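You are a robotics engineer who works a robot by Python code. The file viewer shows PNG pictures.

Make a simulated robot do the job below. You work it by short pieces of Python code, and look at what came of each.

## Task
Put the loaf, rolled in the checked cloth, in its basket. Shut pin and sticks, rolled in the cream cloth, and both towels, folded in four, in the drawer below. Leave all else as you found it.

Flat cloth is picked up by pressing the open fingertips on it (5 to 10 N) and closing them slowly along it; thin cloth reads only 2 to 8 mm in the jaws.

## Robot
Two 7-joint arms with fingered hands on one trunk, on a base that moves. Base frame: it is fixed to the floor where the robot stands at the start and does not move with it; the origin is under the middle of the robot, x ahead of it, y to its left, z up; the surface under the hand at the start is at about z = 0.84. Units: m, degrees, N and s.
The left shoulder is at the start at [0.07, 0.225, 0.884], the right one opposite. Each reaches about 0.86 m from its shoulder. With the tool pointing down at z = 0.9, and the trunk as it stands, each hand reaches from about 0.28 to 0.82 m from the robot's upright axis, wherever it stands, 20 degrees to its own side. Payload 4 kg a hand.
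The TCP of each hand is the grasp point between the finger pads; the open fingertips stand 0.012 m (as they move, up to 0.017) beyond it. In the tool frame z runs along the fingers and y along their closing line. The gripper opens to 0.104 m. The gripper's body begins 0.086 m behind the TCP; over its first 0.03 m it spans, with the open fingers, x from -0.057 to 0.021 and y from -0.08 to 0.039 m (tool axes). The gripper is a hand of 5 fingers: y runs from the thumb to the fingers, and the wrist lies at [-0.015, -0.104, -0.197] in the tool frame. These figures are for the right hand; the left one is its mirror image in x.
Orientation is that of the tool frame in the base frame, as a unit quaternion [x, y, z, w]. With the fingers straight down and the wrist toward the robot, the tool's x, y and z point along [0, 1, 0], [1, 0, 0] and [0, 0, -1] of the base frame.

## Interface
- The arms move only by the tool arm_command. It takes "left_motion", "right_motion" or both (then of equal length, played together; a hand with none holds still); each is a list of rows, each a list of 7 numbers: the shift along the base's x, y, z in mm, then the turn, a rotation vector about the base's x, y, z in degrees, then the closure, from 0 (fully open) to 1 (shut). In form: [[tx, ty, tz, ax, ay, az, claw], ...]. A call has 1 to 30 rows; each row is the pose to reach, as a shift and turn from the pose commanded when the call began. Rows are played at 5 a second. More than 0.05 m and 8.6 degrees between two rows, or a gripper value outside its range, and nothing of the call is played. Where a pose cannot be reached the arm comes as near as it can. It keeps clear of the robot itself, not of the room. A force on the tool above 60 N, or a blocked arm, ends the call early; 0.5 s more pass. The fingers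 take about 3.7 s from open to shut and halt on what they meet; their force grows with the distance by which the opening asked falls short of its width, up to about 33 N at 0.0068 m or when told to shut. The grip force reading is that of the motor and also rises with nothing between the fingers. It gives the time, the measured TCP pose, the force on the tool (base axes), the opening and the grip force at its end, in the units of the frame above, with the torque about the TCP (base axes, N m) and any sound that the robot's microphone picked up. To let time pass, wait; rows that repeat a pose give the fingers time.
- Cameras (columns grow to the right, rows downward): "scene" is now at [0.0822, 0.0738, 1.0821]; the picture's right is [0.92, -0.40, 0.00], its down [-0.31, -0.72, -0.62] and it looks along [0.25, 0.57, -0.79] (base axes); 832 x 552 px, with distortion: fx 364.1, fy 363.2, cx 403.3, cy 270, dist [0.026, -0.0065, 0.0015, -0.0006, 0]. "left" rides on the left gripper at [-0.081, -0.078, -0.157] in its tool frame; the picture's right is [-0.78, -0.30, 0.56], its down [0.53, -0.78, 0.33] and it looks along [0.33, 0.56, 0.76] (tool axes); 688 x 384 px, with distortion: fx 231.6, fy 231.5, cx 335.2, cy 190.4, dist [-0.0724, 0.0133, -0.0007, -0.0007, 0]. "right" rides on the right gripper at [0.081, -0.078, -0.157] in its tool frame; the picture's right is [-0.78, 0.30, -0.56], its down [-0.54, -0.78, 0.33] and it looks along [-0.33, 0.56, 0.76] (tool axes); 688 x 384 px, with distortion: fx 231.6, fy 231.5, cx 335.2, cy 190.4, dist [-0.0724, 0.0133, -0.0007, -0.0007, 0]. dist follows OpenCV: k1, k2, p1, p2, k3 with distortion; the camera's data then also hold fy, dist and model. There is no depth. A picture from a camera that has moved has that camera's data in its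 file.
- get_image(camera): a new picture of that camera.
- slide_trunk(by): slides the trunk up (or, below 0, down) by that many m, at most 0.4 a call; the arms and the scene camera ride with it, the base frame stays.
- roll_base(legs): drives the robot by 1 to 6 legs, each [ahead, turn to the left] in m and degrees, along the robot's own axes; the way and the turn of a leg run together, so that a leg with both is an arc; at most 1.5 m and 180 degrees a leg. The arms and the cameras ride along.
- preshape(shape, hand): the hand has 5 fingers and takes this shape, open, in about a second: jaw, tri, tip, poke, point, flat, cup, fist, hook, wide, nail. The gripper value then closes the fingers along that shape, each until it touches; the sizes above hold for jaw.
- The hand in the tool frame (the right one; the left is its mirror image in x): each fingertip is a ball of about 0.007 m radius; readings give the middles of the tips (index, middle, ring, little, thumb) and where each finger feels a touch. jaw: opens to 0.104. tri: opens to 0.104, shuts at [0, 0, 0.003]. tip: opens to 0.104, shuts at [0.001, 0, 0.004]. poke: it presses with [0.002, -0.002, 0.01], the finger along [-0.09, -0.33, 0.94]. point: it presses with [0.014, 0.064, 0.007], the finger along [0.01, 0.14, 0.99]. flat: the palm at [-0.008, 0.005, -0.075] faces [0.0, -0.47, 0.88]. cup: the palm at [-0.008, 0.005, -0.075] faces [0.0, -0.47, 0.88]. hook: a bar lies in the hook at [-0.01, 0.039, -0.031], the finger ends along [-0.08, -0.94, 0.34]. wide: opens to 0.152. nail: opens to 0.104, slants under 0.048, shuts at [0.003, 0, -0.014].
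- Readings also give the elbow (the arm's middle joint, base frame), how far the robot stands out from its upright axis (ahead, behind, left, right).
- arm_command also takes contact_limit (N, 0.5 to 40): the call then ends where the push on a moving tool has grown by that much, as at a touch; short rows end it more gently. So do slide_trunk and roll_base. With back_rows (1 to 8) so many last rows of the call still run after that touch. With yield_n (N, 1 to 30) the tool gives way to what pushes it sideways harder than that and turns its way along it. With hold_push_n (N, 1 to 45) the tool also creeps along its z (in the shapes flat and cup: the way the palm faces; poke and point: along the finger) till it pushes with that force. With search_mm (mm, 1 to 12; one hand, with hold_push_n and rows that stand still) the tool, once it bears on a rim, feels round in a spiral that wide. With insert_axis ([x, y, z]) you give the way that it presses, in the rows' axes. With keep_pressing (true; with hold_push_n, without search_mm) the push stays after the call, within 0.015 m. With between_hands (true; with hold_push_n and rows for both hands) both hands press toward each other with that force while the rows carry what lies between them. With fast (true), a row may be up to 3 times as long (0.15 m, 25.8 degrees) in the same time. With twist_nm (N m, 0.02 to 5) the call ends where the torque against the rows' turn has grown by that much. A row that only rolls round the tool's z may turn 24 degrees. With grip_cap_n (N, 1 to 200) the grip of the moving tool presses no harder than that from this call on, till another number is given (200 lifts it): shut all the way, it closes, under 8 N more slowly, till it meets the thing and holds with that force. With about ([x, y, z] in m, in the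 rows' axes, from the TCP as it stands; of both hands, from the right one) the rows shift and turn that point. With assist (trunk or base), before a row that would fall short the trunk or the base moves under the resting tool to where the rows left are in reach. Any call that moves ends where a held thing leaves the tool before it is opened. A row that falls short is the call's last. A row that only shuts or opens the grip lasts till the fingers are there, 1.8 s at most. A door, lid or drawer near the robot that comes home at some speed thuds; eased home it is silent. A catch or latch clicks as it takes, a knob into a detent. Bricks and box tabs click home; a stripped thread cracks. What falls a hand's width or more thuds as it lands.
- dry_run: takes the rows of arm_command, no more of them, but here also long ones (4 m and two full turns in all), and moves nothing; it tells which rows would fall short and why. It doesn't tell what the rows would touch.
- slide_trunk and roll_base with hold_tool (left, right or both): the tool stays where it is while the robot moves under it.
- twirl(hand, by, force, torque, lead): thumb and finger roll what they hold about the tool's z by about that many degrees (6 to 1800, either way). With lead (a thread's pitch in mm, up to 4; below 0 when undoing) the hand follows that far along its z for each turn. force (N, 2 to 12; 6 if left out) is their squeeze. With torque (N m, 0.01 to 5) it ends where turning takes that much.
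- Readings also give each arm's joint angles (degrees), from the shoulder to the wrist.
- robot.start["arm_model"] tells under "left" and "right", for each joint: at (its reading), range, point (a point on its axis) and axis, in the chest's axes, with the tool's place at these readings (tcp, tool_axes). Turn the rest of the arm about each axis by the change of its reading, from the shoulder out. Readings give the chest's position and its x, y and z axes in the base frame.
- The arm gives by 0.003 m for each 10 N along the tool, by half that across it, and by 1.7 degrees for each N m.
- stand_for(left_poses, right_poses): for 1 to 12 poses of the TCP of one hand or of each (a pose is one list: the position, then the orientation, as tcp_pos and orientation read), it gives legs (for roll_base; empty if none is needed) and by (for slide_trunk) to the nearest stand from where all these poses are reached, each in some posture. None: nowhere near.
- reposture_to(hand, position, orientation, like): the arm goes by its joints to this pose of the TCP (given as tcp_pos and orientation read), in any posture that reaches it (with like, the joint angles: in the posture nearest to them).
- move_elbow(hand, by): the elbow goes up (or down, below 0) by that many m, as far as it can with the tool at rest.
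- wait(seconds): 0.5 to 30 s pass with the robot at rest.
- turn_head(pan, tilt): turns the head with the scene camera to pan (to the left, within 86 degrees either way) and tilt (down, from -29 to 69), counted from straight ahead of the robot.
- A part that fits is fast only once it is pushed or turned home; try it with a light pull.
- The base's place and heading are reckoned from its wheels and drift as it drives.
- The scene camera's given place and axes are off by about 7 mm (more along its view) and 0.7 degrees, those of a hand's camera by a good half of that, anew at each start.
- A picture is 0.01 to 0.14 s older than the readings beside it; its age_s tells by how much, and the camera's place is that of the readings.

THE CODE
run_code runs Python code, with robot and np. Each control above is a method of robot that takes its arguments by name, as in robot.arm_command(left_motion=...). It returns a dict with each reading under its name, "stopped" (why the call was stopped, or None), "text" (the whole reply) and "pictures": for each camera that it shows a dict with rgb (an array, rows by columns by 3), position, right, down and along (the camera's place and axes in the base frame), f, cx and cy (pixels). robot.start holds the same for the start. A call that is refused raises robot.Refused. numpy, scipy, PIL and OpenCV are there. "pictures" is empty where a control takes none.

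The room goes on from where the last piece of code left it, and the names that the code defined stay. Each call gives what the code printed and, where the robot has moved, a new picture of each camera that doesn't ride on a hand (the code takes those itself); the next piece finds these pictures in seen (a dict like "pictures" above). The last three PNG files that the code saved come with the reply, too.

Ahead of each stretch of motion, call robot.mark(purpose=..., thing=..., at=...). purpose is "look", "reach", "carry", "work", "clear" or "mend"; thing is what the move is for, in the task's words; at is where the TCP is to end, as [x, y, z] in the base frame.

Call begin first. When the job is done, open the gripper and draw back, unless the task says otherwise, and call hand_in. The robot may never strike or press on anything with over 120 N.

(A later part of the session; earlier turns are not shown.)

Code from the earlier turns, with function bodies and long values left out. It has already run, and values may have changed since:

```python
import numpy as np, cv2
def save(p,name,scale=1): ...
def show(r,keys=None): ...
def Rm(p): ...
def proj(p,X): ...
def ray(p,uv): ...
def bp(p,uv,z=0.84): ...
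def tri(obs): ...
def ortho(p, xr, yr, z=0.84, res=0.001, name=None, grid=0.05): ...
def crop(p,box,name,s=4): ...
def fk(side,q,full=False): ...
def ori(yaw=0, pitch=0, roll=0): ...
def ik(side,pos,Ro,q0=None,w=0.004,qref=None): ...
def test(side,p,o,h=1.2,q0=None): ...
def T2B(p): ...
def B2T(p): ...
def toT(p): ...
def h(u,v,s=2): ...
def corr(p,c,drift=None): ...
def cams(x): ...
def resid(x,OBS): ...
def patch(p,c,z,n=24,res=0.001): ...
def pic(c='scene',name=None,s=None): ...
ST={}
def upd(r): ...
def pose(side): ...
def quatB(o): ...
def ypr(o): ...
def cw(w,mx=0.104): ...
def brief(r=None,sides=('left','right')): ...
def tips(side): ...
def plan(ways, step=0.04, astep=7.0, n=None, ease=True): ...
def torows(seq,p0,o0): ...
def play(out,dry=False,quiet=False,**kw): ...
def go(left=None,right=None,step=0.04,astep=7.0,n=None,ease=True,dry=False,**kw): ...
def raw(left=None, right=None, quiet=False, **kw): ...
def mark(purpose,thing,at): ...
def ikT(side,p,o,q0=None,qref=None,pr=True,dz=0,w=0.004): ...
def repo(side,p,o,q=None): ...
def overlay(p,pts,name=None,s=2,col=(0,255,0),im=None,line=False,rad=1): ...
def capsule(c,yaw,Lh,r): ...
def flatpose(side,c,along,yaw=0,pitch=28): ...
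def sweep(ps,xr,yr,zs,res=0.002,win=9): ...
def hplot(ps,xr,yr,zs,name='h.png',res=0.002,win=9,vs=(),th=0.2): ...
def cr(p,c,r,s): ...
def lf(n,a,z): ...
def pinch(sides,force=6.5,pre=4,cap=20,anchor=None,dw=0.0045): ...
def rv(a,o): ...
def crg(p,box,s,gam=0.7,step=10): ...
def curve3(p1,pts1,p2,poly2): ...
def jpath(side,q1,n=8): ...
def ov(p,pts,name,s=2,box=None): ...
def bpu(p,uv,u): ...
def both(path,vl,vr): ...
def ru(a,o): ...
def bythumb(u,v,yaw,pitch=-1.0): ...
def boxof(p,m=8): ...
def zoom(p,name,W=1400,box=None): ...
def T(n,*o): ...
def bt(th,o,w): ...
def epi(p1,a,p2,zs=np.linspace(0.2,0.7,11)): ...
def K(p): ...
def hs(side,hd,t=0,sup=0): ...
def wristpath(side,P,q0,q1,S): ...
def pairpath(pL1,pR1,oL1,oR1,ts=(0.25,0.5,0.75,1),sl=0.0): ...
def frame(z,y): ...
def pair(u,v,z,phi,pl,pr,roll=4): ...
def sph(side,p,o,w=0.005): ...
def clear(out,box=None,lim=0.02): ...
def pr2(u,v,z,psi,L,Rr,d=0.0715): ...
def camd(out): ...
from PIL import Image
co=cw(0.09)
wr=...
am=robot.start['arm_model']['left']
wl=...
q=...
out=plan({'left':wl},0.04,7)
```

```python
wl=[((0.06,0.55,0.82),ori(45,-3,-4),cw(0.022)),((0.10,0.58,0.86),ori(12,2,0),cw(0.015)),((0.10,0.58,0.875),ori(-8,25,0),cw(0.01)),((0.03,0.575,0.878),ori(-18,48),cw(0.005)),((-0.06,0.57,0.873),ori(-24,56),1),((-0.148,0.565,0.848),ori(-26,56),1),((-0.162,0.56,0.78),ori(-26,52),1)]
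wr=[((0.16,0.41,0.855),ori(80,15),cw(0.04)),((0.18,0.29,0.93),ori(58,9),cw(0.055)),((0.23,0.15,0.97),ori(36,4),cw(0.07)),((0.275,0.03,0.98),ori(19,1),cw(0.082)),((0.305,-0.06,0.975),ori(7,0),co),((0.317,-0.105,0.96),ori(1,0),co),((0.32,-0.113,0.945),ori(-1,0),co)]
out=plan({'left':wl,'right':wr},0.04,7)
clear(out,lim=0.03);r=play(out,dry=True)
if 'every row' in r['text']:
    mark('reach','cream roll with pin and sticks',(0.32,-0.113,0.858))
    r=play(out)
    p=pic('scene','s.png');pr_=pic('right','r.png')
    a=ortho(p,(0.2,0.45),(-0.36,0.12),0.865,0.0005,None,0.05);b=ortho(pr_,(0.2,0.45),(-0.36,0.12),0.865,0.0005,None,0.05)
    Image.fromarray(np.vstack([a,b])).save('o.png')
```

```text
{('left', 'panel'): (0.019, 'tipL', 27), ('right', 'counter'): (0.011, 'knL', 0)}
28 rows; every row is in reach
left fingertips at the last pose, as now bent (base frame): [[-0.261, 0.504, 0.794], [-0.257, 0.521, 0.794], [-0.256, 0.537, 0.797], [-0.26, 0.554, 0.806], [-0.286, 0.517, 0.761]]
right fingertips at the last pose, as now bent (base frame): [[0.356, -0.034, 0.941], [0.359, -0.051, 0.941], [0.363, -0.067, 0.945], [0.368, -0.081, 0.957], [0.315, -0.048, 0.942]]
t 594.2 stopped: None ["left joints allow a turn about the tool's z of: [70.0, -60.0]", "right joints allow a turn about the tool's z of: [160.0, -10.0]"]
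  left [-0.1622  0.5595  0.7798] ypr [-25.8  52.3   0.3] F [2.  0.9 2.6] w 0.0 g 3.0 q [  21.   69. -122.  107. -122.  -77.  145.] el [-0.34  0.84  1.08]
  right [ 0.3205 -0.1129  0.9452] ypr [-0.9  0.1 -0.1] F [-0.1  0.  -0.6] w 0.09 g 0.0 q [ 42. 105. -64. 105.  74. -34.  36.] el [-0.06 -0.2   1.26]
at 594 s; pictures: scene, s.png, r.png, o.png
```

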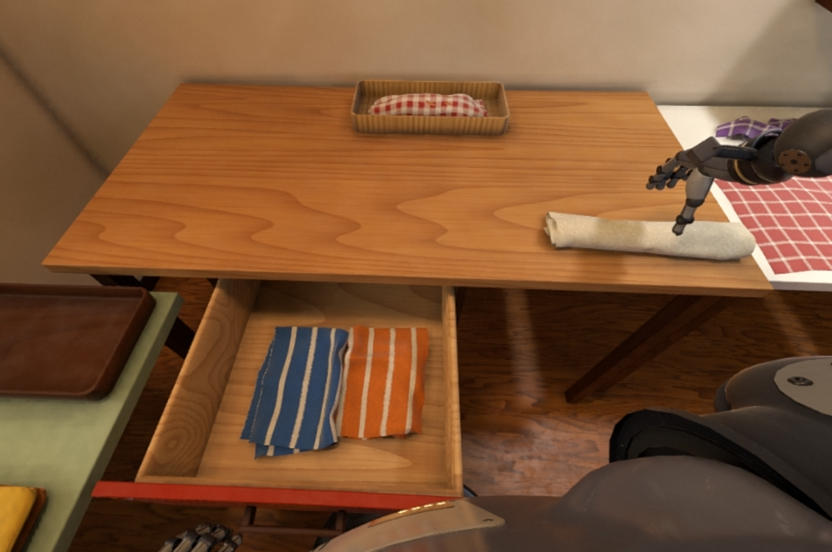

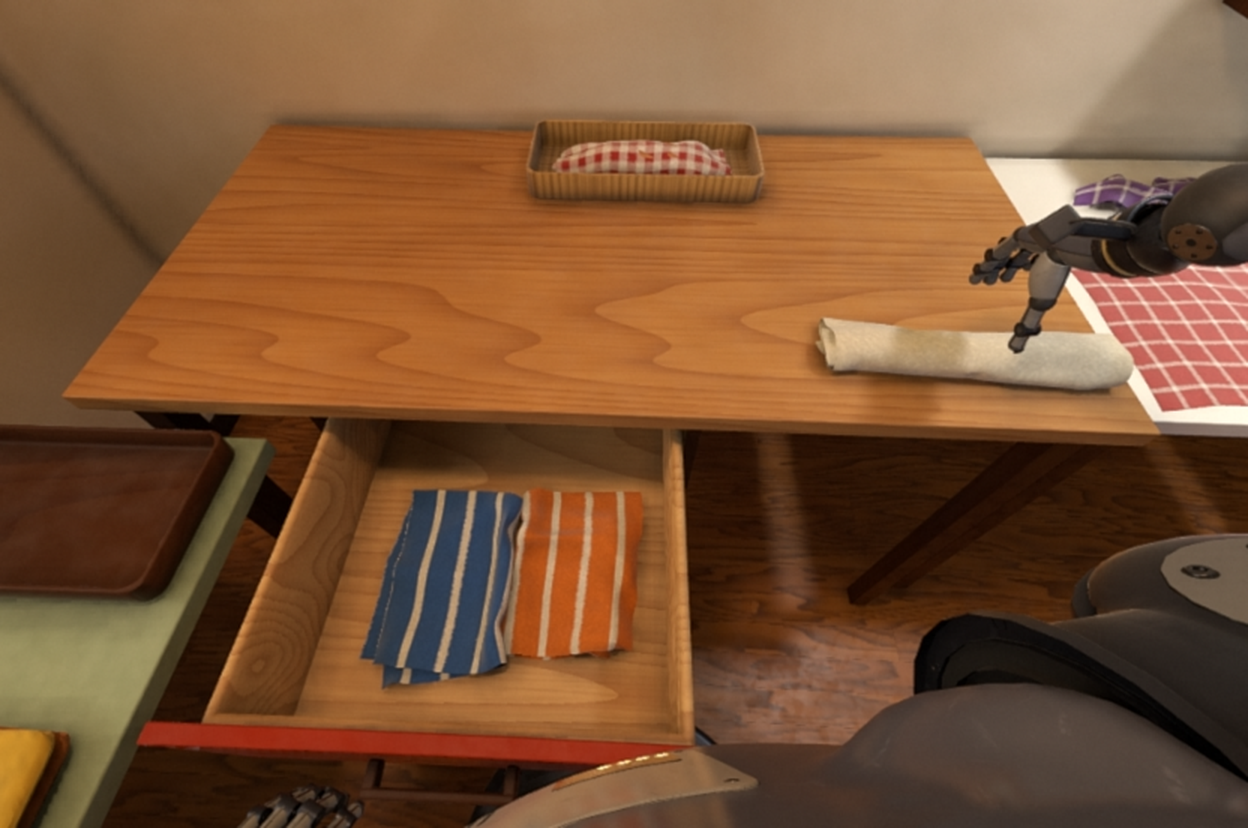

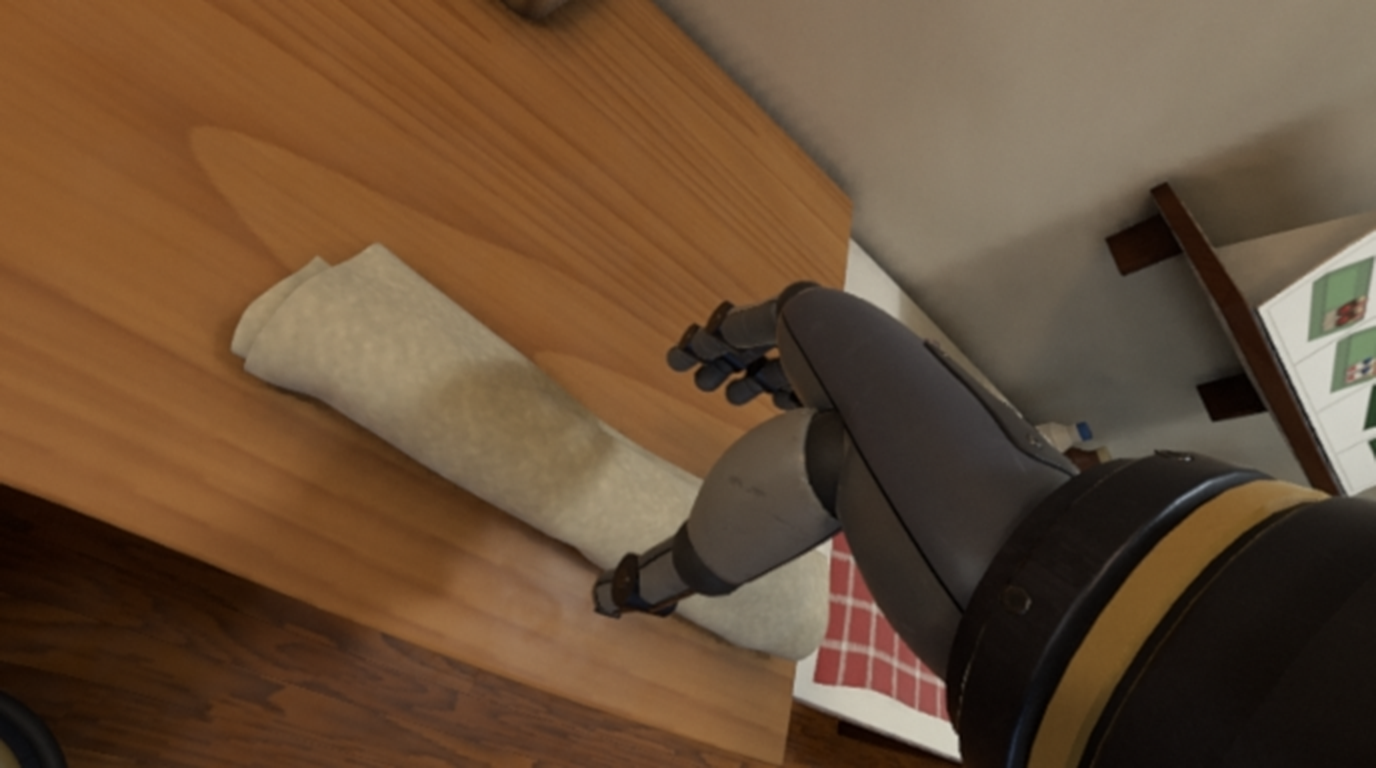

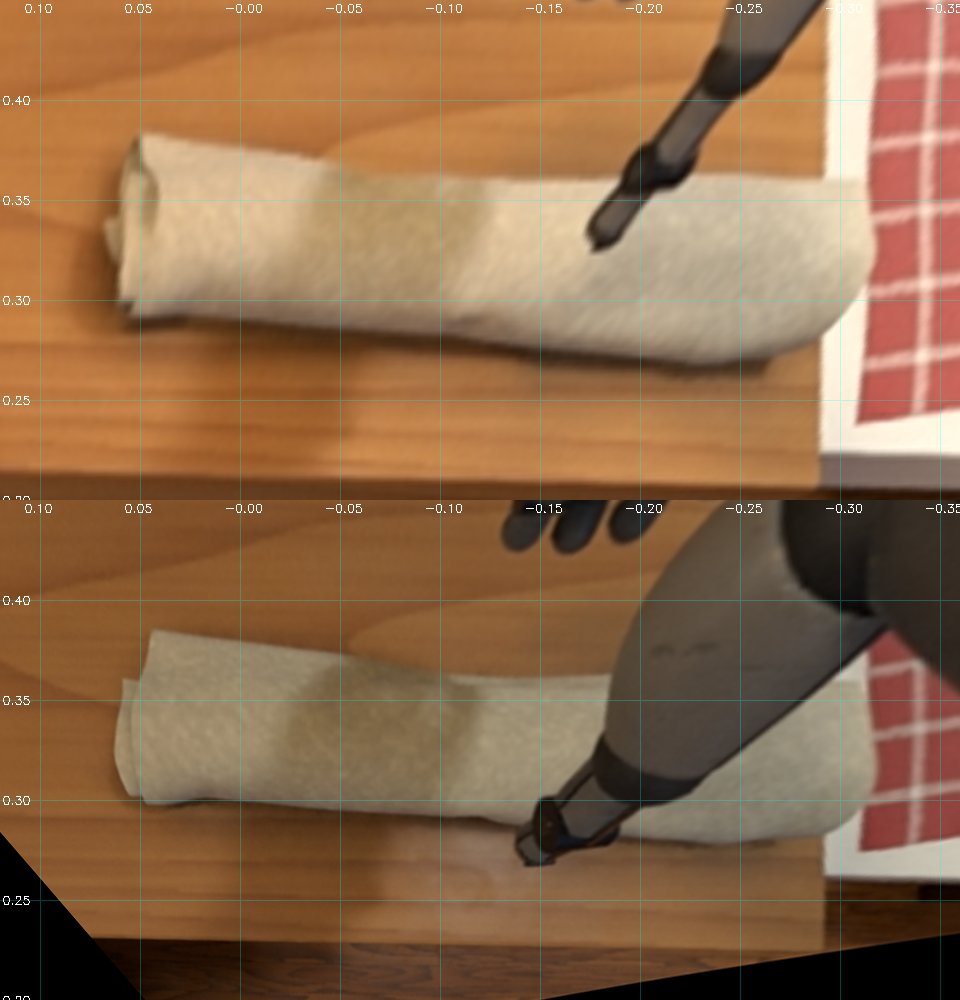

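```python
ortho(p,(-0.16,0.30),(0.2,0.78),0.622,0.0006,'o.png',0.05)
g=np.array([0.327,-0.115,0.858])
W=[(g,ori(-3,0),co),(g+[0,0,0.06],ori(-3,0),1),((0.31,-0.06,0.99),ori(-3,0),1),((0.22,0.15,1.0),ori(-2,-3),1),((0.12,0.38,0.95),ori(0,-8),1),((0.08,0.47,0.87),ori(0,-12),1),((0.075,0.48,0.76),ori(0,-15),1),((0.04,0.48,0.69),ori(0,-18),1),((-0.03,0.48,0.64),ori(0,-22),1)]
out=plan({'right':W},0.04,7);clear(out,lim=0.04);r=play(out,dry=True)
q=np.array(ST['right_joint angles'])
for w in W: q=ikT('right',np.array(w[0]),w[1],q,qref=q)
```

```text
{('right', 'counter'): (0.007, 'tipM', 3), ('right', 'panel'): (0.017, 'cuff', 41), ('right', 'front'): (0.012, 'cuff', 41), ('right', 'floor'): (0.009, 'tipM', 41)}
42 rows; every row is in reach
right fingertips at the last pose, as now bent (base frame): [[-0.085, 0.479, 0.617], [-0.082, 0.462, 0.617], [-0.077, 0.447, 0.621], [-0.068, 0.432, 0.636], [-0.179, 0.453, 0.657]]
right [ 0.327 -0.115  0.858] [ 39.  97. -72.  98.  57. -27.  51.] err 0.000 0.0 elbow [-0.03 -0.2   1.22]
right [ 0.327 -0.115  0.918] [ 41. 102. -66. 102.  68. -33.  42.] err 0.000 0.0 elbow [-0.05 -0.2   1.25]
right [ 0.31 -0.06  0.99] [ 45. 106. -57. 114.  68. -47.  47.] err 0.000 0.0 elbow [-0.06 -0.2   1.26]
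right [0.22 0.15 1.  ] [ 57.  78. -55. 141.  54. -91.  79.] err 0.000 0.0 elbow [ 0.05 -0.16  1.17]
right [0.12 0.38 0.95] [  73.   25.  -84.  130.   51. -113.  114.] err 0.000 0.0 elbow [0.19 0.09 1.12]
right [0.08 0.47 0.87] [  66.    9.  -91.  112.   44. -107.  117.] err 0.000 0.0 elbow [0.17 0.18 1.07]
right [0.075 0.48  0.76 ] [ 57.   8. -99.  99.  36. -93. 116.] err 0.000 0.0 elbow [0.14 0.18 1.02]
right [0.04 0.48 0.69] [  50.    5. -103.   91.   32.  -86.  117.] err 0.000 0.0 elbow [0.11 0.19 0.99]
right [-0.03  0.48  0.64] [  42.    1. -107.   86.   28.  -82.  121.] err 0.000 0.0 elbow [0.07 0.2  0.96]
at 594 s; pictures: scene, o.png
```

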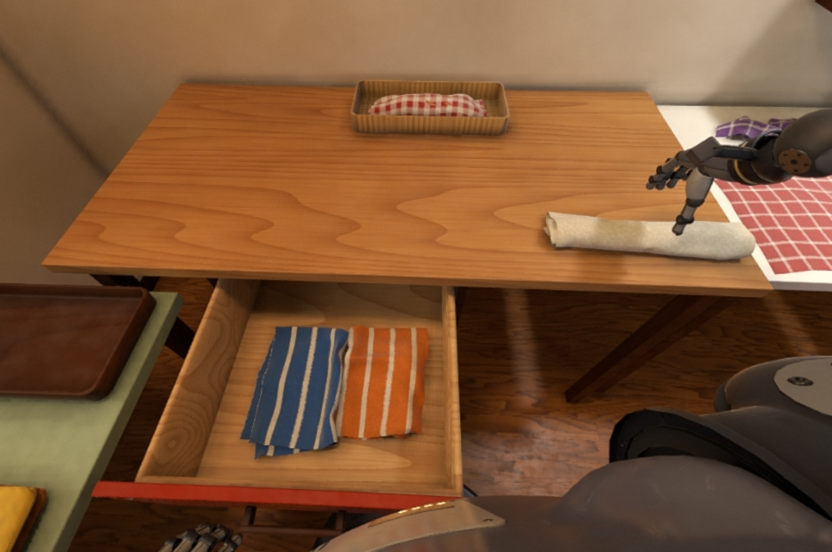

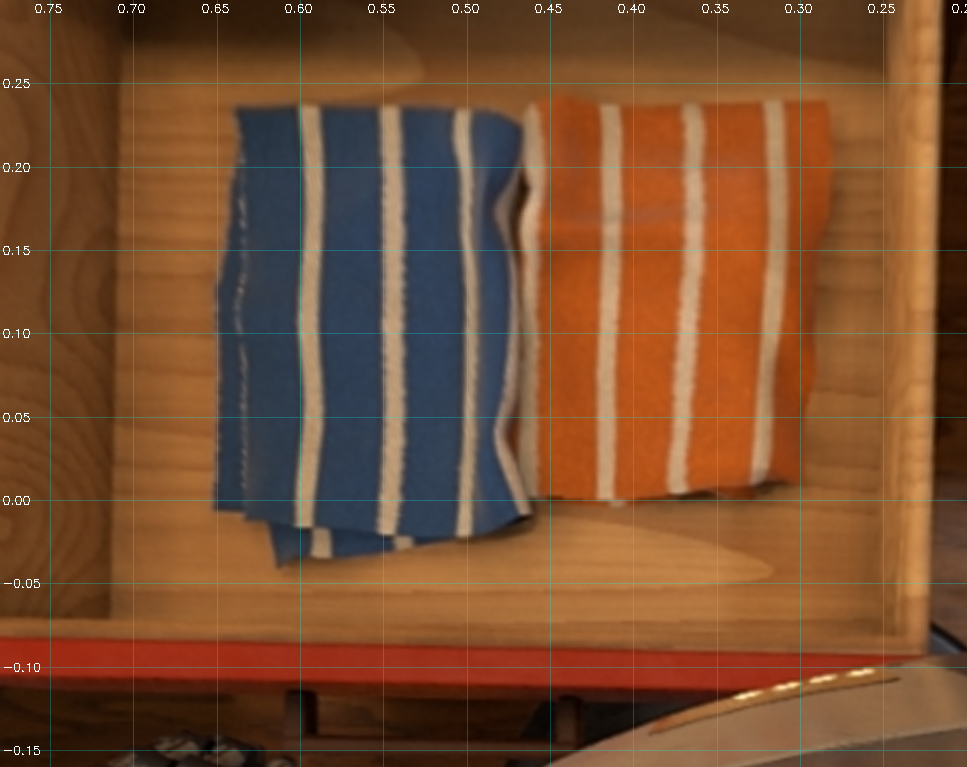

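```python
mark('reach','cream roll with pin and sticks',g)
r=go(right=[((0.326,-0.115,0.90),ori(-3,0),co),(g,ori(-3,0),cw(0.086))],step=0.02)
if not r['stopped']:
    r=raw(right=[[0,0,0,1]]*2,grip_cap_n=18)
    print(r['text'][-900:])
p=pic('scene','s.png');pr_=pic('right','r.png')
```

```text
t 596.1 stopped: None ["right joints allow a turn about the tool's z of: [160.0, 0.0]"]
  right [ 0.3259 -0.1152  0.858 ] ypr [-3. -0.  0.] F [ 1.3 -0.8  0.3] w 0.0869 g 0.1 q [ 38.  97. -71.  99.  57. -26.  51.] el [-0.03 -0.2   1.22]
t 599.8 stopped: None ['left_mean force: [1.85, 0.78, 2.41]', 'right_mean force: [2.31, -0.2, 2.19]', "right joints allow a turn about the tool's z of: [160.0, 0.0]"]
  right [ 0.3272 -0.1152  0.8606] ypr [-3.   0.4  0. ] F [ 2.8 -1.1  4.9] w 0.0437 g 18.3 q [ 38.  97. -71.  99.  57. -26.  51.] el [-0.03 -0.2   1.22]

left_elbow: [-0.504, 0.751, 1.078]
right_tcp_pos: [0.344, -0.0447, 0.8606]
right_orientation: [0.649, 0.76, 0.003, 0.002]
right_ft_force: [3.0, -0.5, 4.9]
right_mean force: [2.31, -0.2, 2.19]
right_moment: [-0.05, 0.08, 0.06]
right_gripper_width: 0.0437
right_grip_force: 18.3
right_shape: jaw
right_fingertips: [[0.0056, 0.0183, 0.0047], [-0.0118, 0.0167, 0.0043], [-0.0279, 0.016, 0.0015], [-0.0431, 0.0433, -0.0129], [0.0016, -0.0443, 0.0022]]
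right_joint angles: [38.3, 97.1, -71.1, 98.6, 56.8, -26.2, 51.1]
right_elbow: [0.013, -0.202, 1.225]
right joints allow a turn about the tool's z of: [160.0, 0.0]
trunk travel left (down, up): [-0.698, 0.242]
robot x, y, heading: [-0.3263, 0.2406, 30.8]
stands out: [0.48, 0.27, 0.6, 0.66]
chest position: [-0.3249, 0.2426, 1.2041]
chest axes: [[0.8576, 0.5143, 0.0002], [-0.5143, 0.8576, -0.0005], [-0.0004, 0.0003, 1.0]]
head pan, tilt: [-18.0, 54.0]
at 601 s; pictures: scene, s.png, r.png
```

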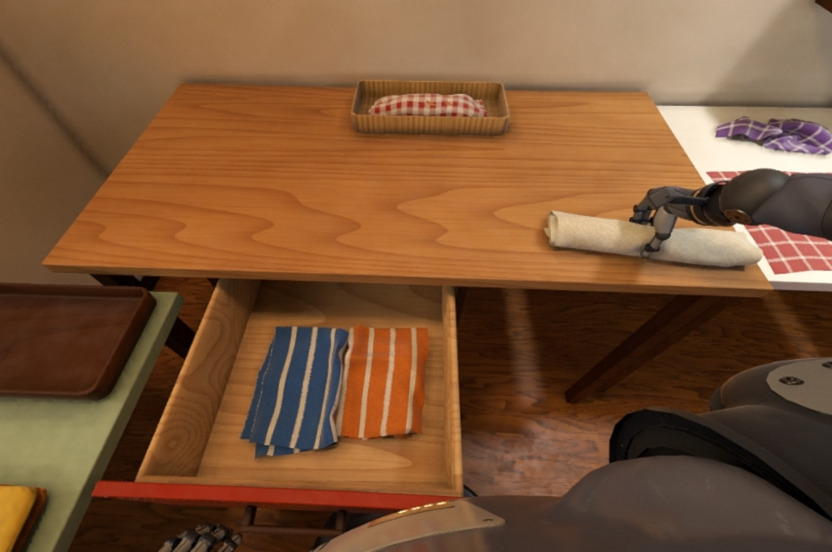

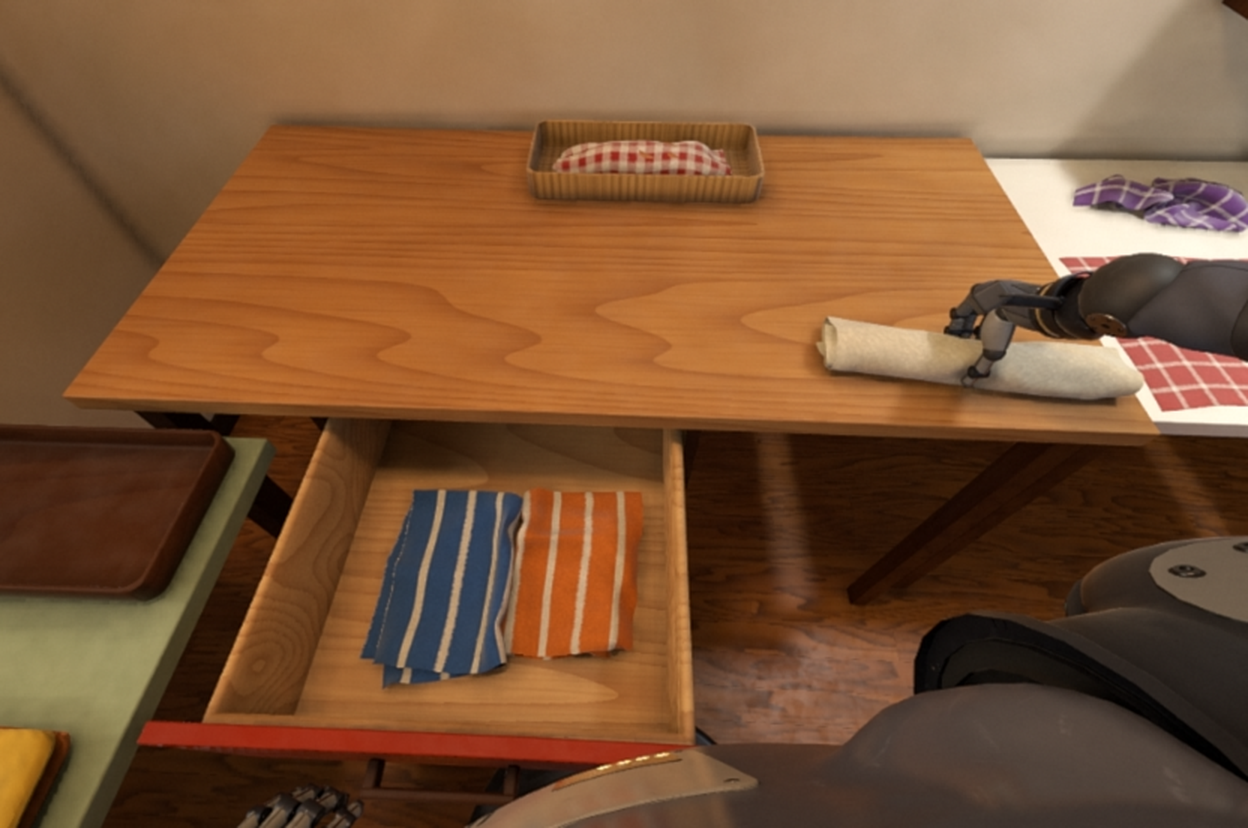

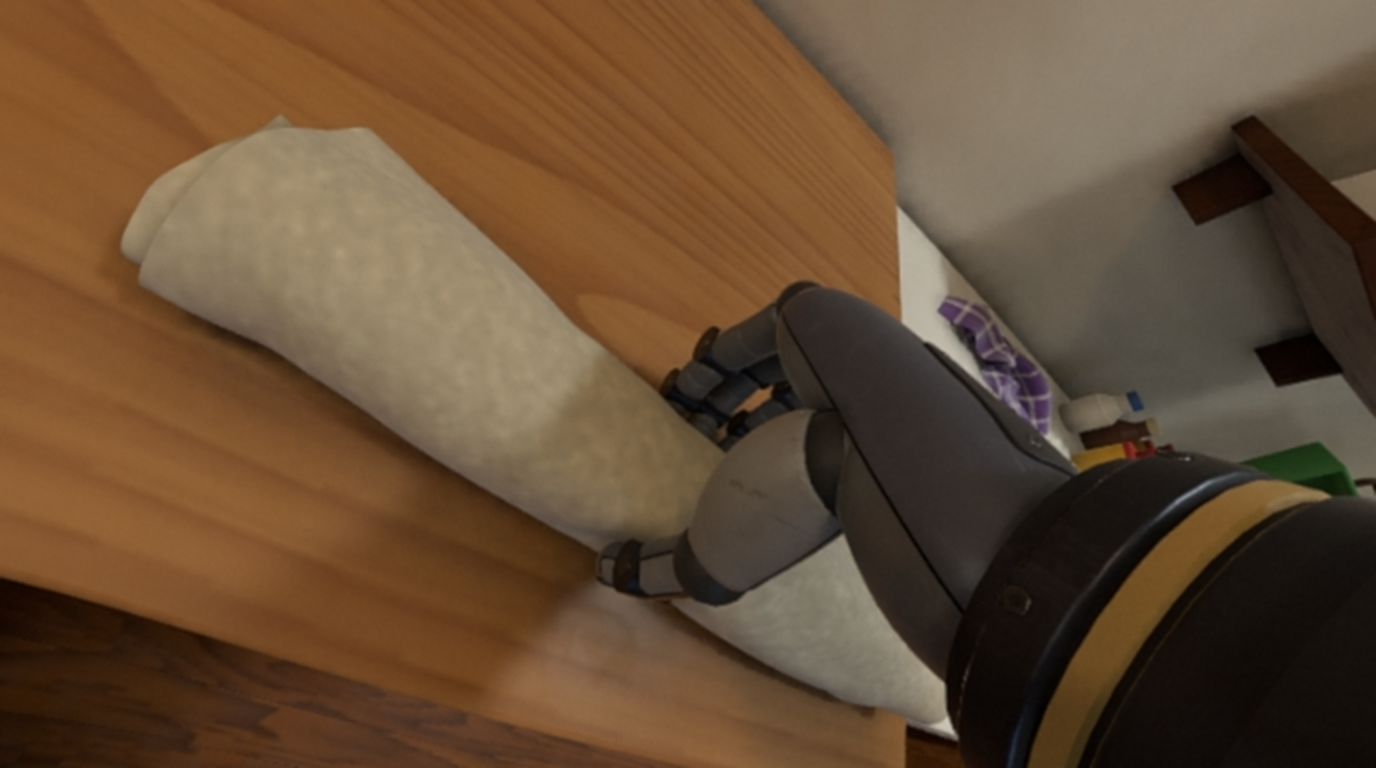

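```python
mark('carry','cream roll with pin and sticks, into the drawer',(-0.015,0.48,0.645))
r=go(right=[((0.326,-0.114,0.885),ori(-3,0),1),((0.325,-0.105,0.925),ori(-2,-3),1)],step=0.01)
print(r['right_fingertips'],r['right_moment'])
p=pic('scene','s.png');pr_=pic('right','r.png')
```

```text
t 603.0 stopped: None ['right_touch: [[0.0061, 0.0133, 0.0039], -, -, -, -]', "right joints allow a turn about the tool's z of: [160.0, -170.0]"]
  right [ 0.3246 -0.1052  0.9223] ypr [-2.3 -3.6  0.1] F [ 0.3 -1.5 -3.4] w 0.043 g 18.2 q [ 40. 101. -62. 102.  73. -38.  37.] el [-0.04 -0.2   1.24]
[[0.0056, 0.0183, 0.0047], [-0.0118, 0.0167, 0.0043], [-0.0279, 0.016, 0.0015], [-0.0426, 0.039, -0.0121], [0.0027, -0.0442, 0.0033]] [0.0, 0.01, -0.16]
at 604 s; pictures: scene, s.png, r.png
```

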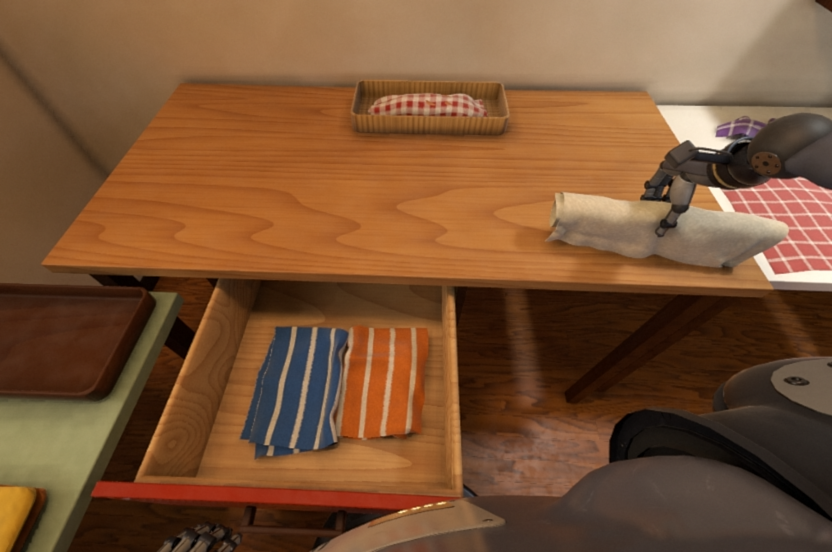

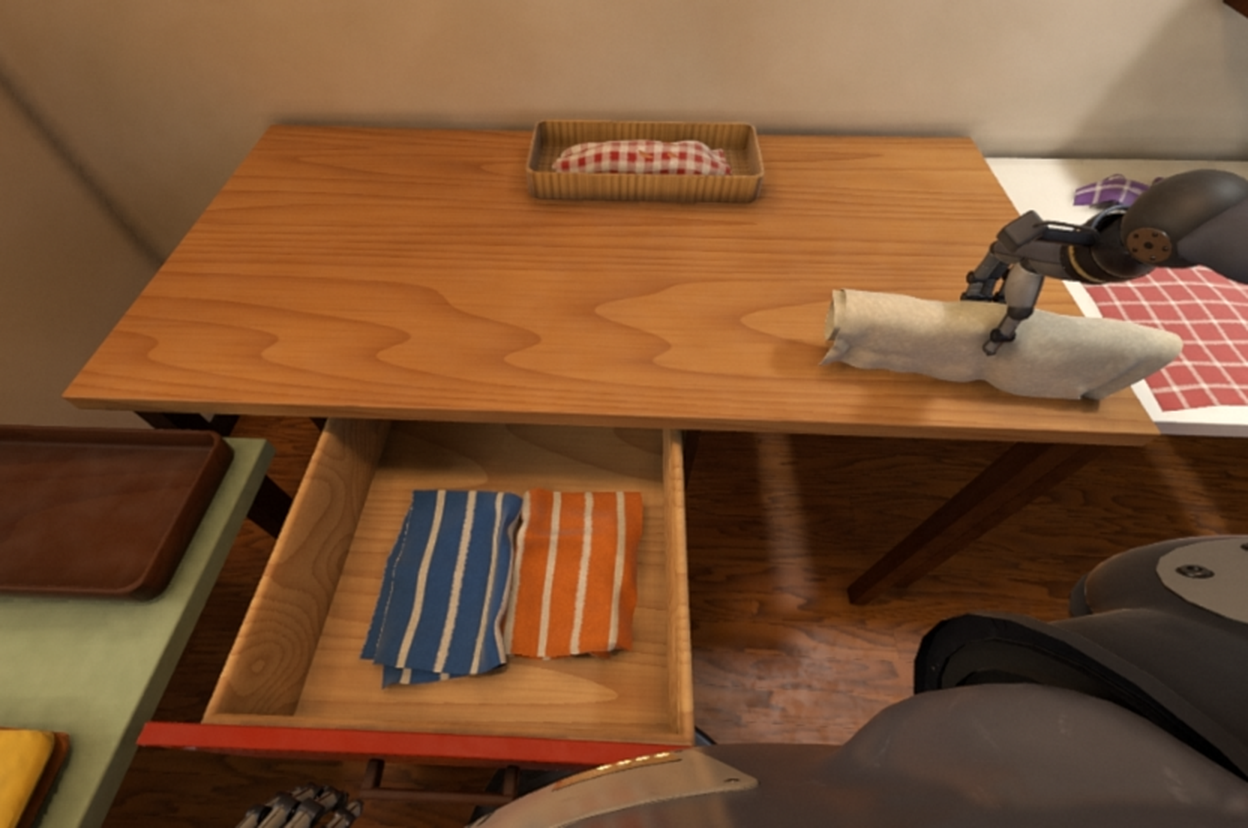

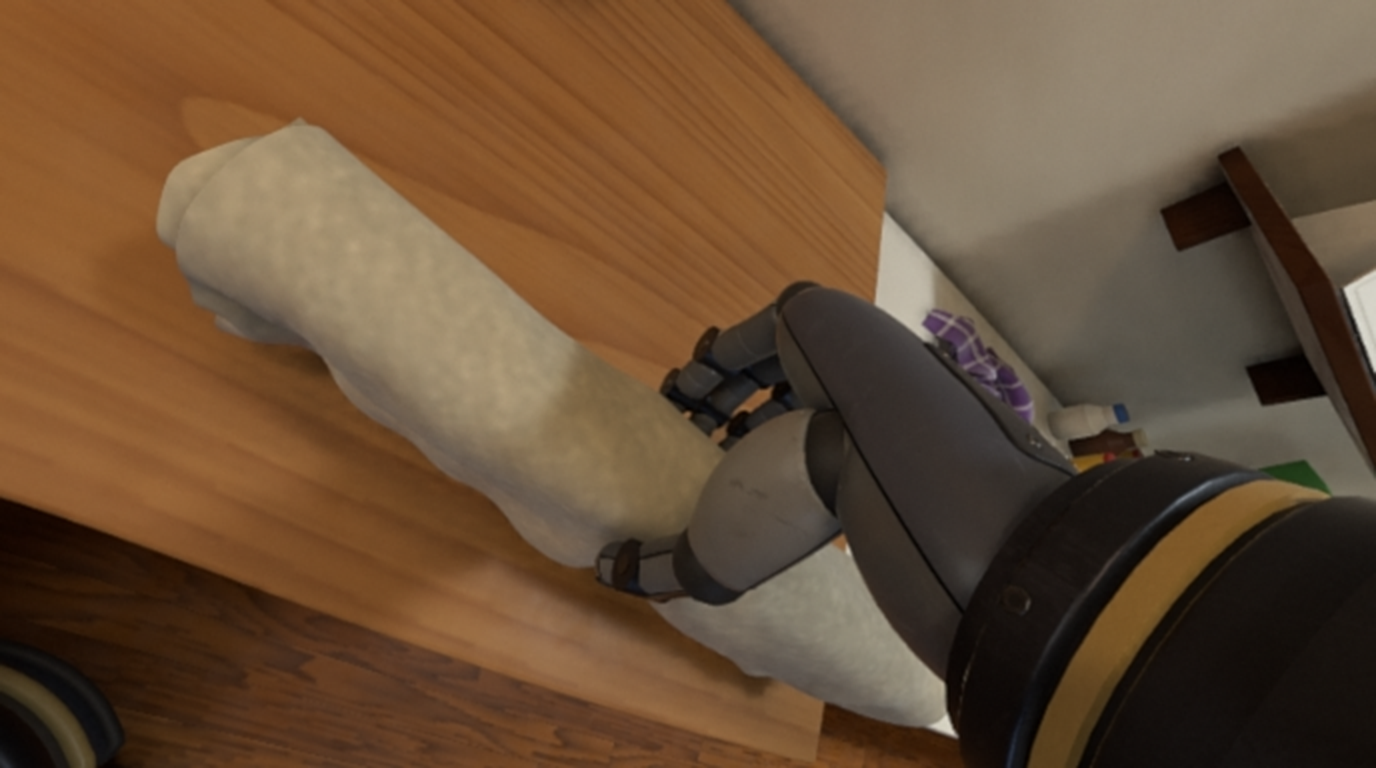

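```python
a=ortho(p,(0.2,0.45),(-0.36,0.12),0.925,0.0005,None,0.05);b=ortho(pr_,(0.2,0.45),(-0.36,0.12),0.925,0.0005,None,0.05)
Image.fromarray(np.vstack([a,b])).save('o.png')
W=[((0.315,-0.06,0.975),ori(0,-5),1),((0.26,0.08,0.99),ori(1,-7),1),((0.19,0.24,0.985),ori(2,-10),1),((0.12,0.41,0.955),ori(3,-14),1),((0.10,0.48,0.89),ori(3,-16),1),((0.10,0.487,0.80),ori(3,-17),1),((0.10,0.487,0.755),ori(3,-18),1)]
out=plan({'right':W},0.028,6);clear(out,lim=0.04);r=play(out,dry=True)
q=np.array(ST['right_joint angles'])
for w in W: q=ikT('right',np.array(w[0]),w[1],q,qref=q)
```

```text
{}
35 rows; every row is in reach
right fingertips at the last pose, as now bent (base frame): [[0.01, 0.508, 0.746], [0.013, 0.491, 0.746], [0.017, 0.474, 0.75], [0.047, 0.467, 0.755], [-0.046, 0.488, 0.766]]
right [ 0.315 -0.06   0.975] [ 44. 102. -55. 109.  75. -50.  38.] err 0.000 0.0 elbow [-0.05 -0.2   1.25]
right [0.26 0.08 0.99] [ 49.  89. -50. 129.  63. -74.  61.] err 0.000 0.0 elbow [ 0.   -0.19  1.2 ]
right [0.19  0.24  0.985] [  61.   56.  -59.  137.   55. -105.   85.] err 0.000 0.0 elbow [ 0.13 -0.08  1.12]
right [0.12  0.41  0.955] [  69.   21.  -77.  123.   53. -113.  106.] err 0.000 0.0 elbow [0.19 0.11 1.1 ]
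right [0.1  0.48 0.89] [  65.   10.  -84.  109.   46. -107.  107.] err 0.000 0.0 elbow [0.17 0.18 1.06]
right [0.1   0.487 0.8  ] [ 58.   9. -90. 100.  39. -96. 106.] err 0.000 0.0 elbow [0.15 0.17 1.03]
right [0.1   0.487 0.755] [ 55.   9. -93.  94.  36. -90. 105.] err 0.000 0.0 elbow [0.14 0.17 1.01]
at 606 s; pictures: scene, o.png
```

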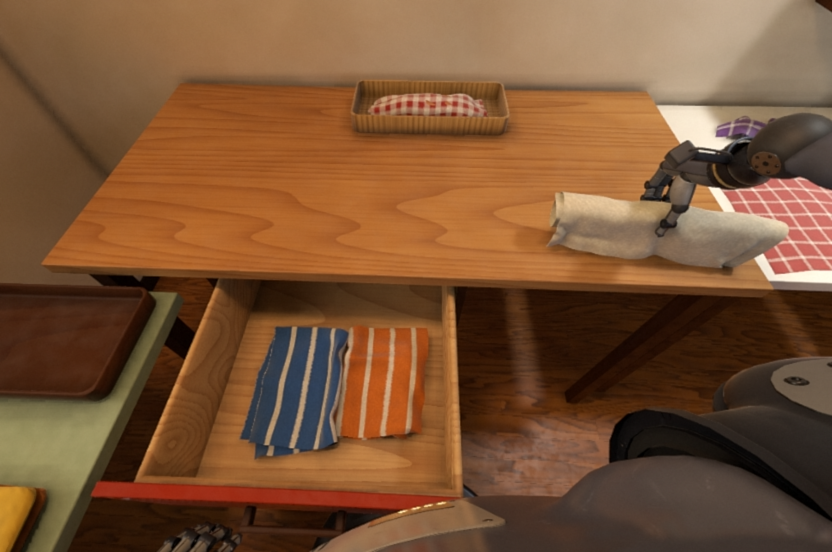

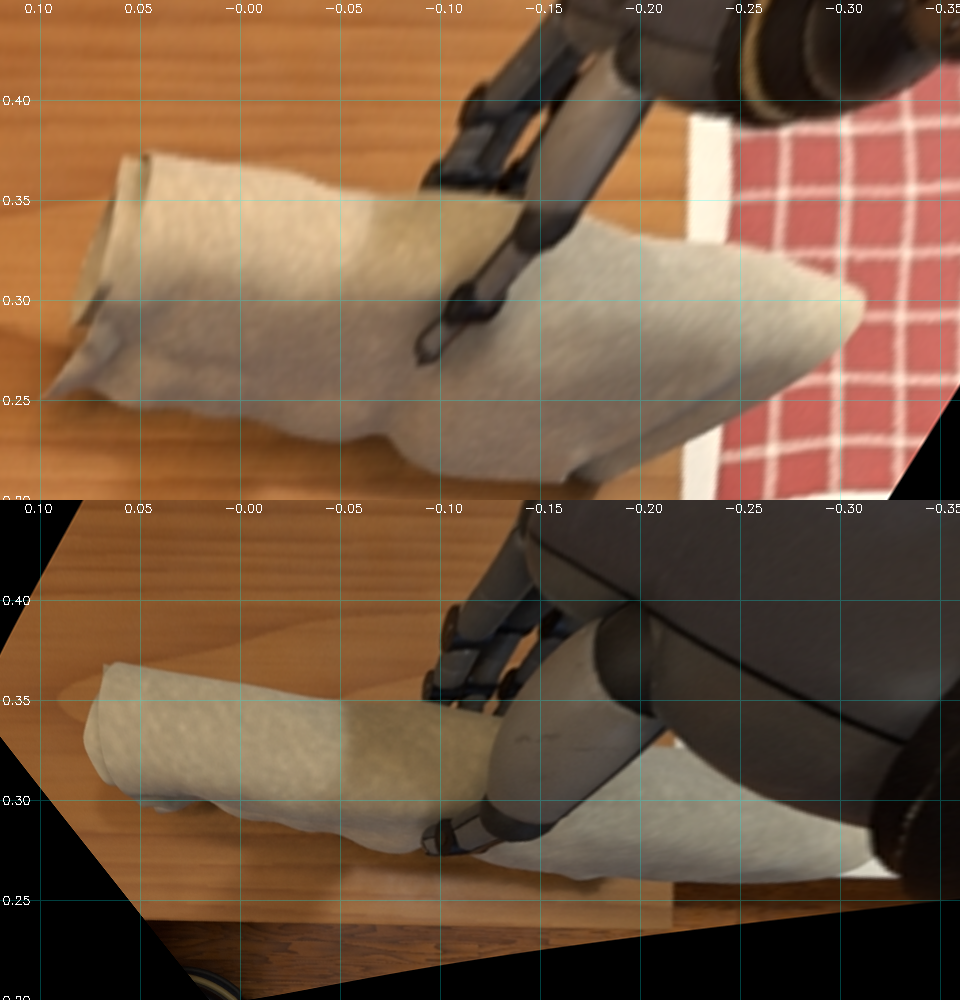

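```python
W=[((0.315,-0.06,0.975),ori(0,-5),1),((0.26,0.08,0.99),ori(2,-7),1),((0.19,0.24,0.985),ori(3,-10),1),((0.12,0.41,0.955),ori(4,-14),1),((0.10,0.485,0.89),ori(4.5,-16),1),((0.10,0.492,0.80),ori(4.5,-17),1),((0.098,0.492,0.755),ori(4.5,-18),1)]
out=plan({'right':W},0.028,6);r=play(out,dry=True)
if 'every row' in r['text']:
    r=play(out)
    print(r['right_fingertips'],r['right_moment'])
    p=pic('scene','s.png');pr_=pic('right','r.png')
    ortho(p,(-0.16,0.30),(0.2,0.78),0.755,0.0006,'o.png',0.05)
```

```text
35 rows; every row is in reach
right fingertips at the last pose, as now bent (base frame): [[0.006, 0.512, 0.746], [0.01, 0.496, 0.746], [0.014, 0.479, 0.75], [0.044, 0.473, 0.755], [-0.049, 0.492, 0.766]]
t 616.6 stopped: None ['right_touch: [[0.0074, 0.0122, 0.0041], -, -, -, [0.0013, -0.0358, 0.0024]]', "right joints allow a turn about the tool's z of: [90.0, -70.0]"]
  right [0.0979 0.4926 0.755 ] ypr [  4.8 -17.8  -0.3] F [-0.2 -0.6 -2.8] w 0.0427 g 18.0 q [  65.    6. -105.   94.   45.  -82.  112.] el [0.16 0.19 1.06]
[[0.0056, 0.0183, 0.0047], [-0.0111, 0.0177, 0.0044], [-0.0274, 0.0153, 0.0012], [-0.0426, 0.039, -0.0121], [0.002, -0.0446, 0.0026]] [-0.23, 0.1, 0.02]
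at 617 s; pictures: scene, s.png, r.png, o.png
```

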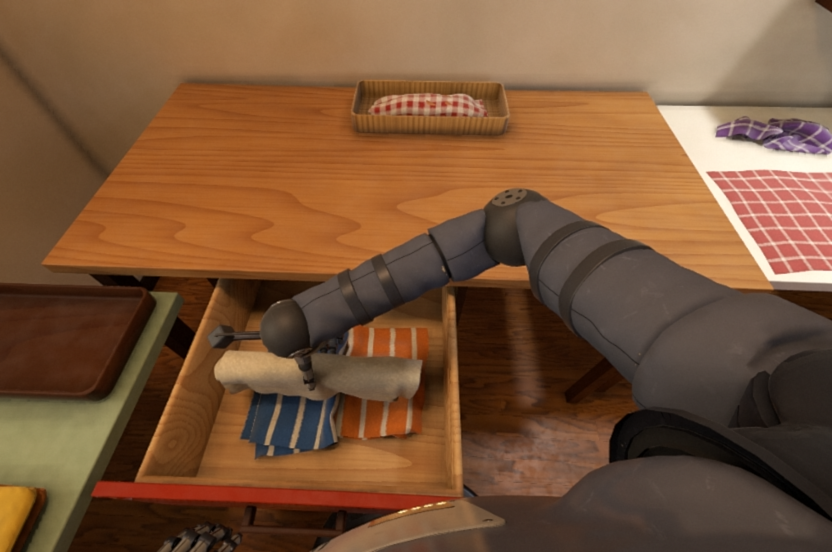

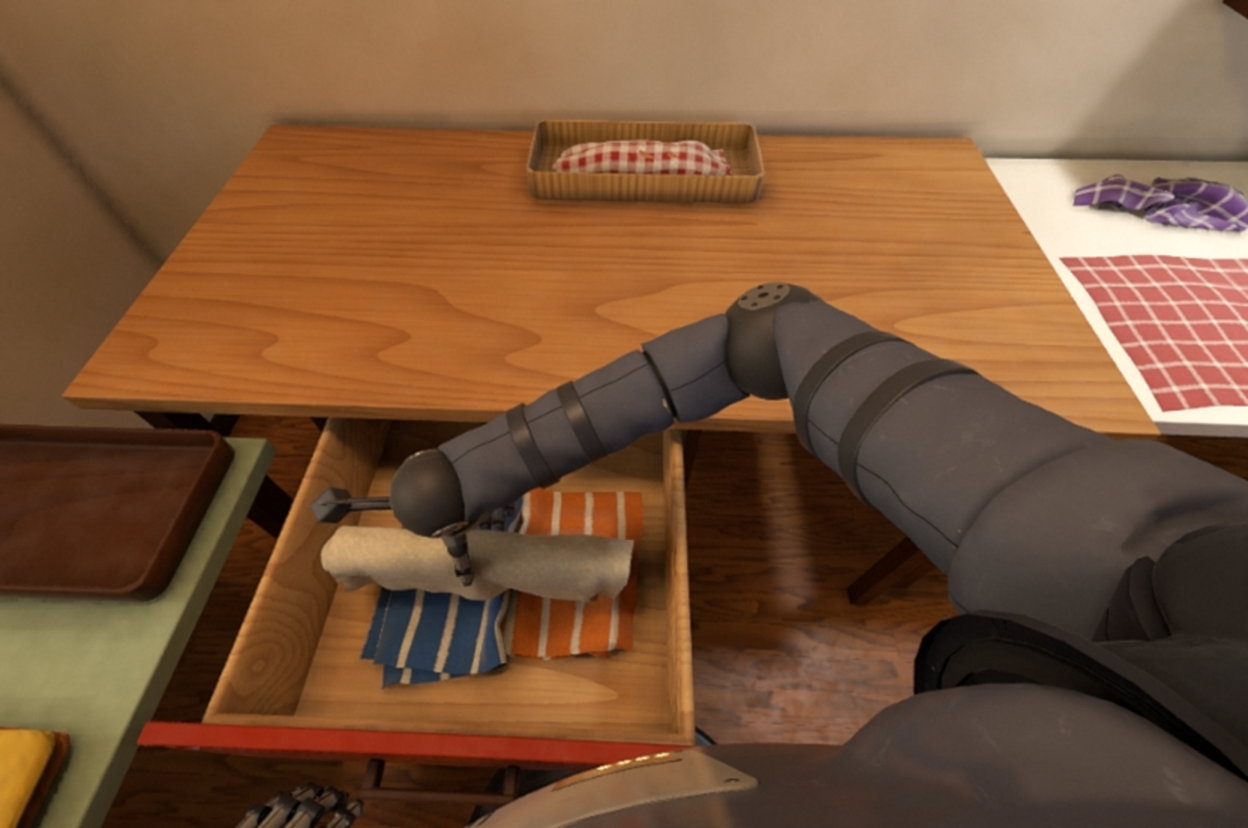

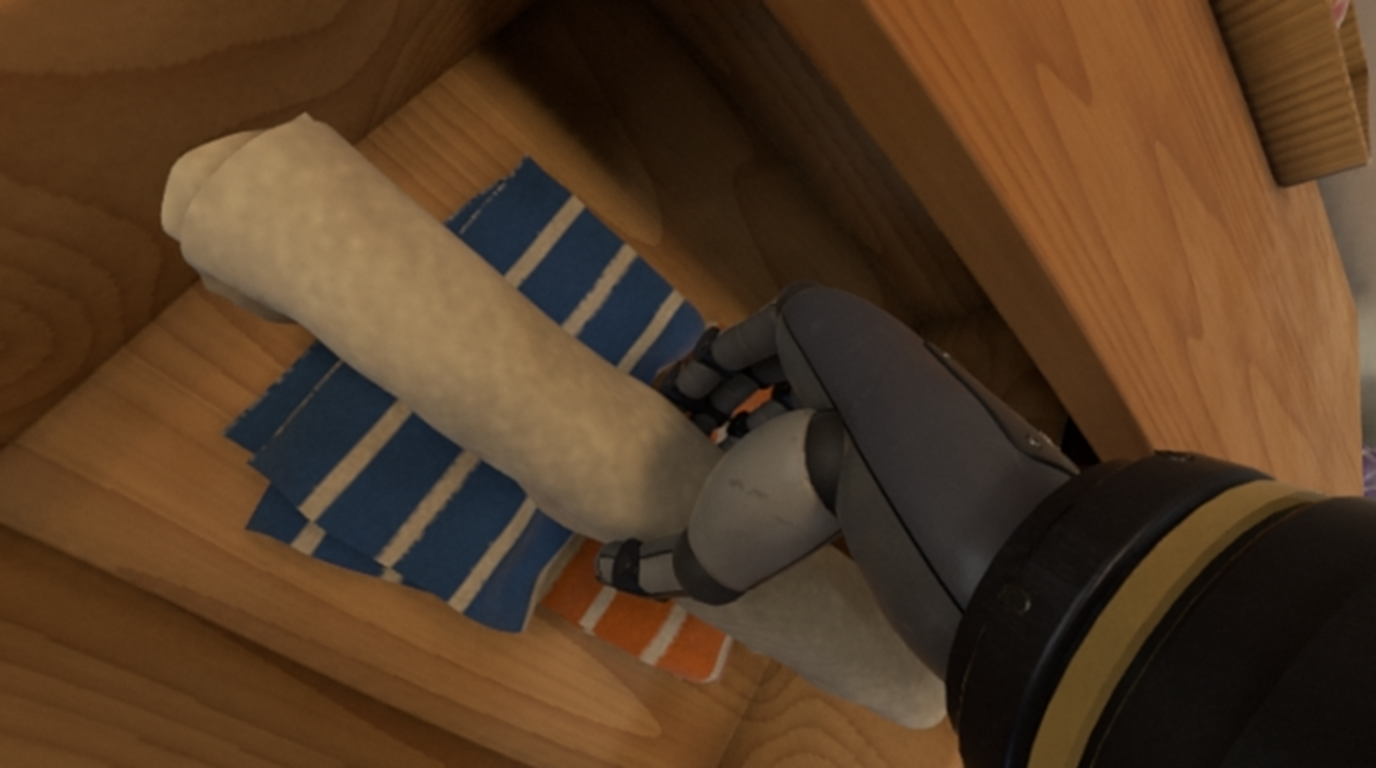

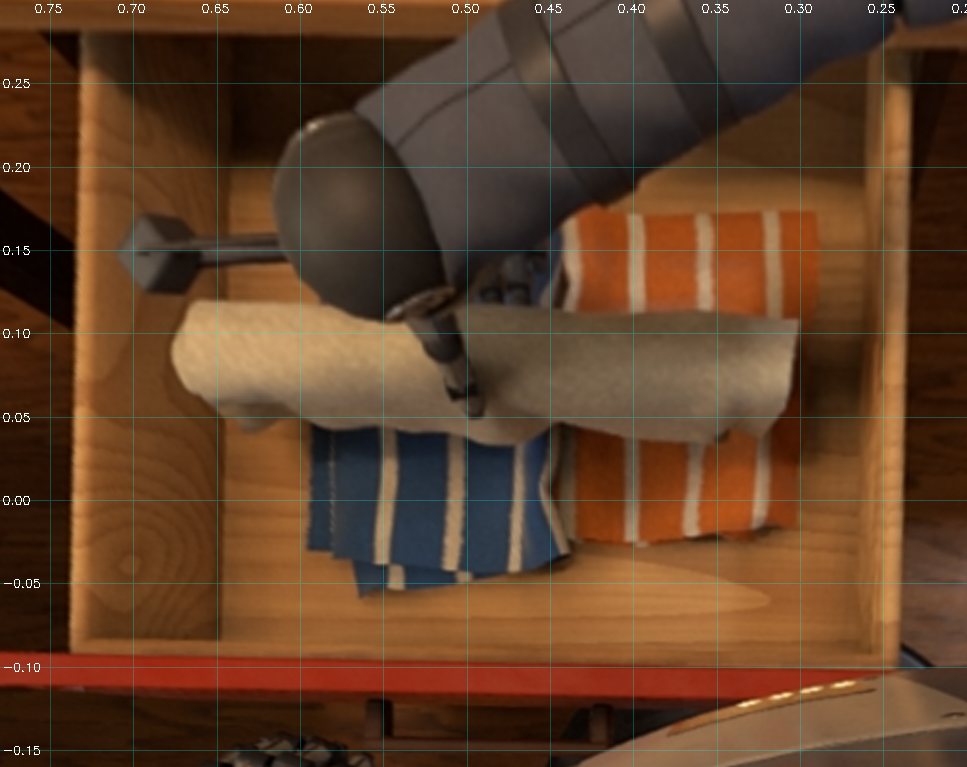

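```python
W=[((0.092,0.49,0.715),ori(5,-18),1),((0.072,0.489,0.69),ori(5,-18),1),((0.035,0.489,0.668),ori(5,-19),1),((0.002,0.489,0.655),ori(5,-20),1),((-0.012,0.489,0.646),ori(5,-20),1)]
out=plan({'right':W},0.012,6);clear(out,lim=0.04);r=play(out,dry=True)
if 'every row' in r['text']:
    r=play(out)
    print(r['right_fingertips'],r['right_moment'])
    p=pic('scene','s.png');pr_=pic('right','r.png')
    ortho(p,(-0.16,0.30),(0.2,0.78),0.645,0.0006,'o.png',0.05)
```

```text
{('right', 'panel'): (0.031, 'cuff', 17), ('right', 'front'): (0.026, 'cuff', 17), ('right', 'floor'): (0.015, 'tipM', 17)}
18 rows; every row is in reach
right fingertips at the last pose, as now bent (base frame): [[-0.101, 0.486, 0.636], [-0.097, 0.469, 0.636], [-0.092, 0.453, 0.64], [-0.062, 0.447, 0.644], [-0.155, 0.466, 0.659]]
t 623.7 stopped: None ['right_touch: [[0.0068, 0.0119, 0.0044], -, -, -, [0.0018, -0.0372, 0.0036]]', "right joints allow a turn about the tool's z of: [40.0, -160.0]"]
  right [-0.0123  0.4893  0.6465] ypr [  4.8 -20.2   0.2] F [ 0.4  0.3 -1.8] w 0.0413 g 17.8 q [  50.   -1. -113.   86.   33.  -78.  121.] el [0.1  0.22 0.98]
[[0.0056, 0.0183, 0.0047], [-0.0111, 0.017, 0.0047], [-0.0274, 0.0153, 0.0012], [-0.0426, 0.039, -0.0121], [0.0024, -0.0449, 0.0027]] [-0.07, -0.13, -0.04]
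at 625 s; pictures: scene, s.png, r.png, o.png
```

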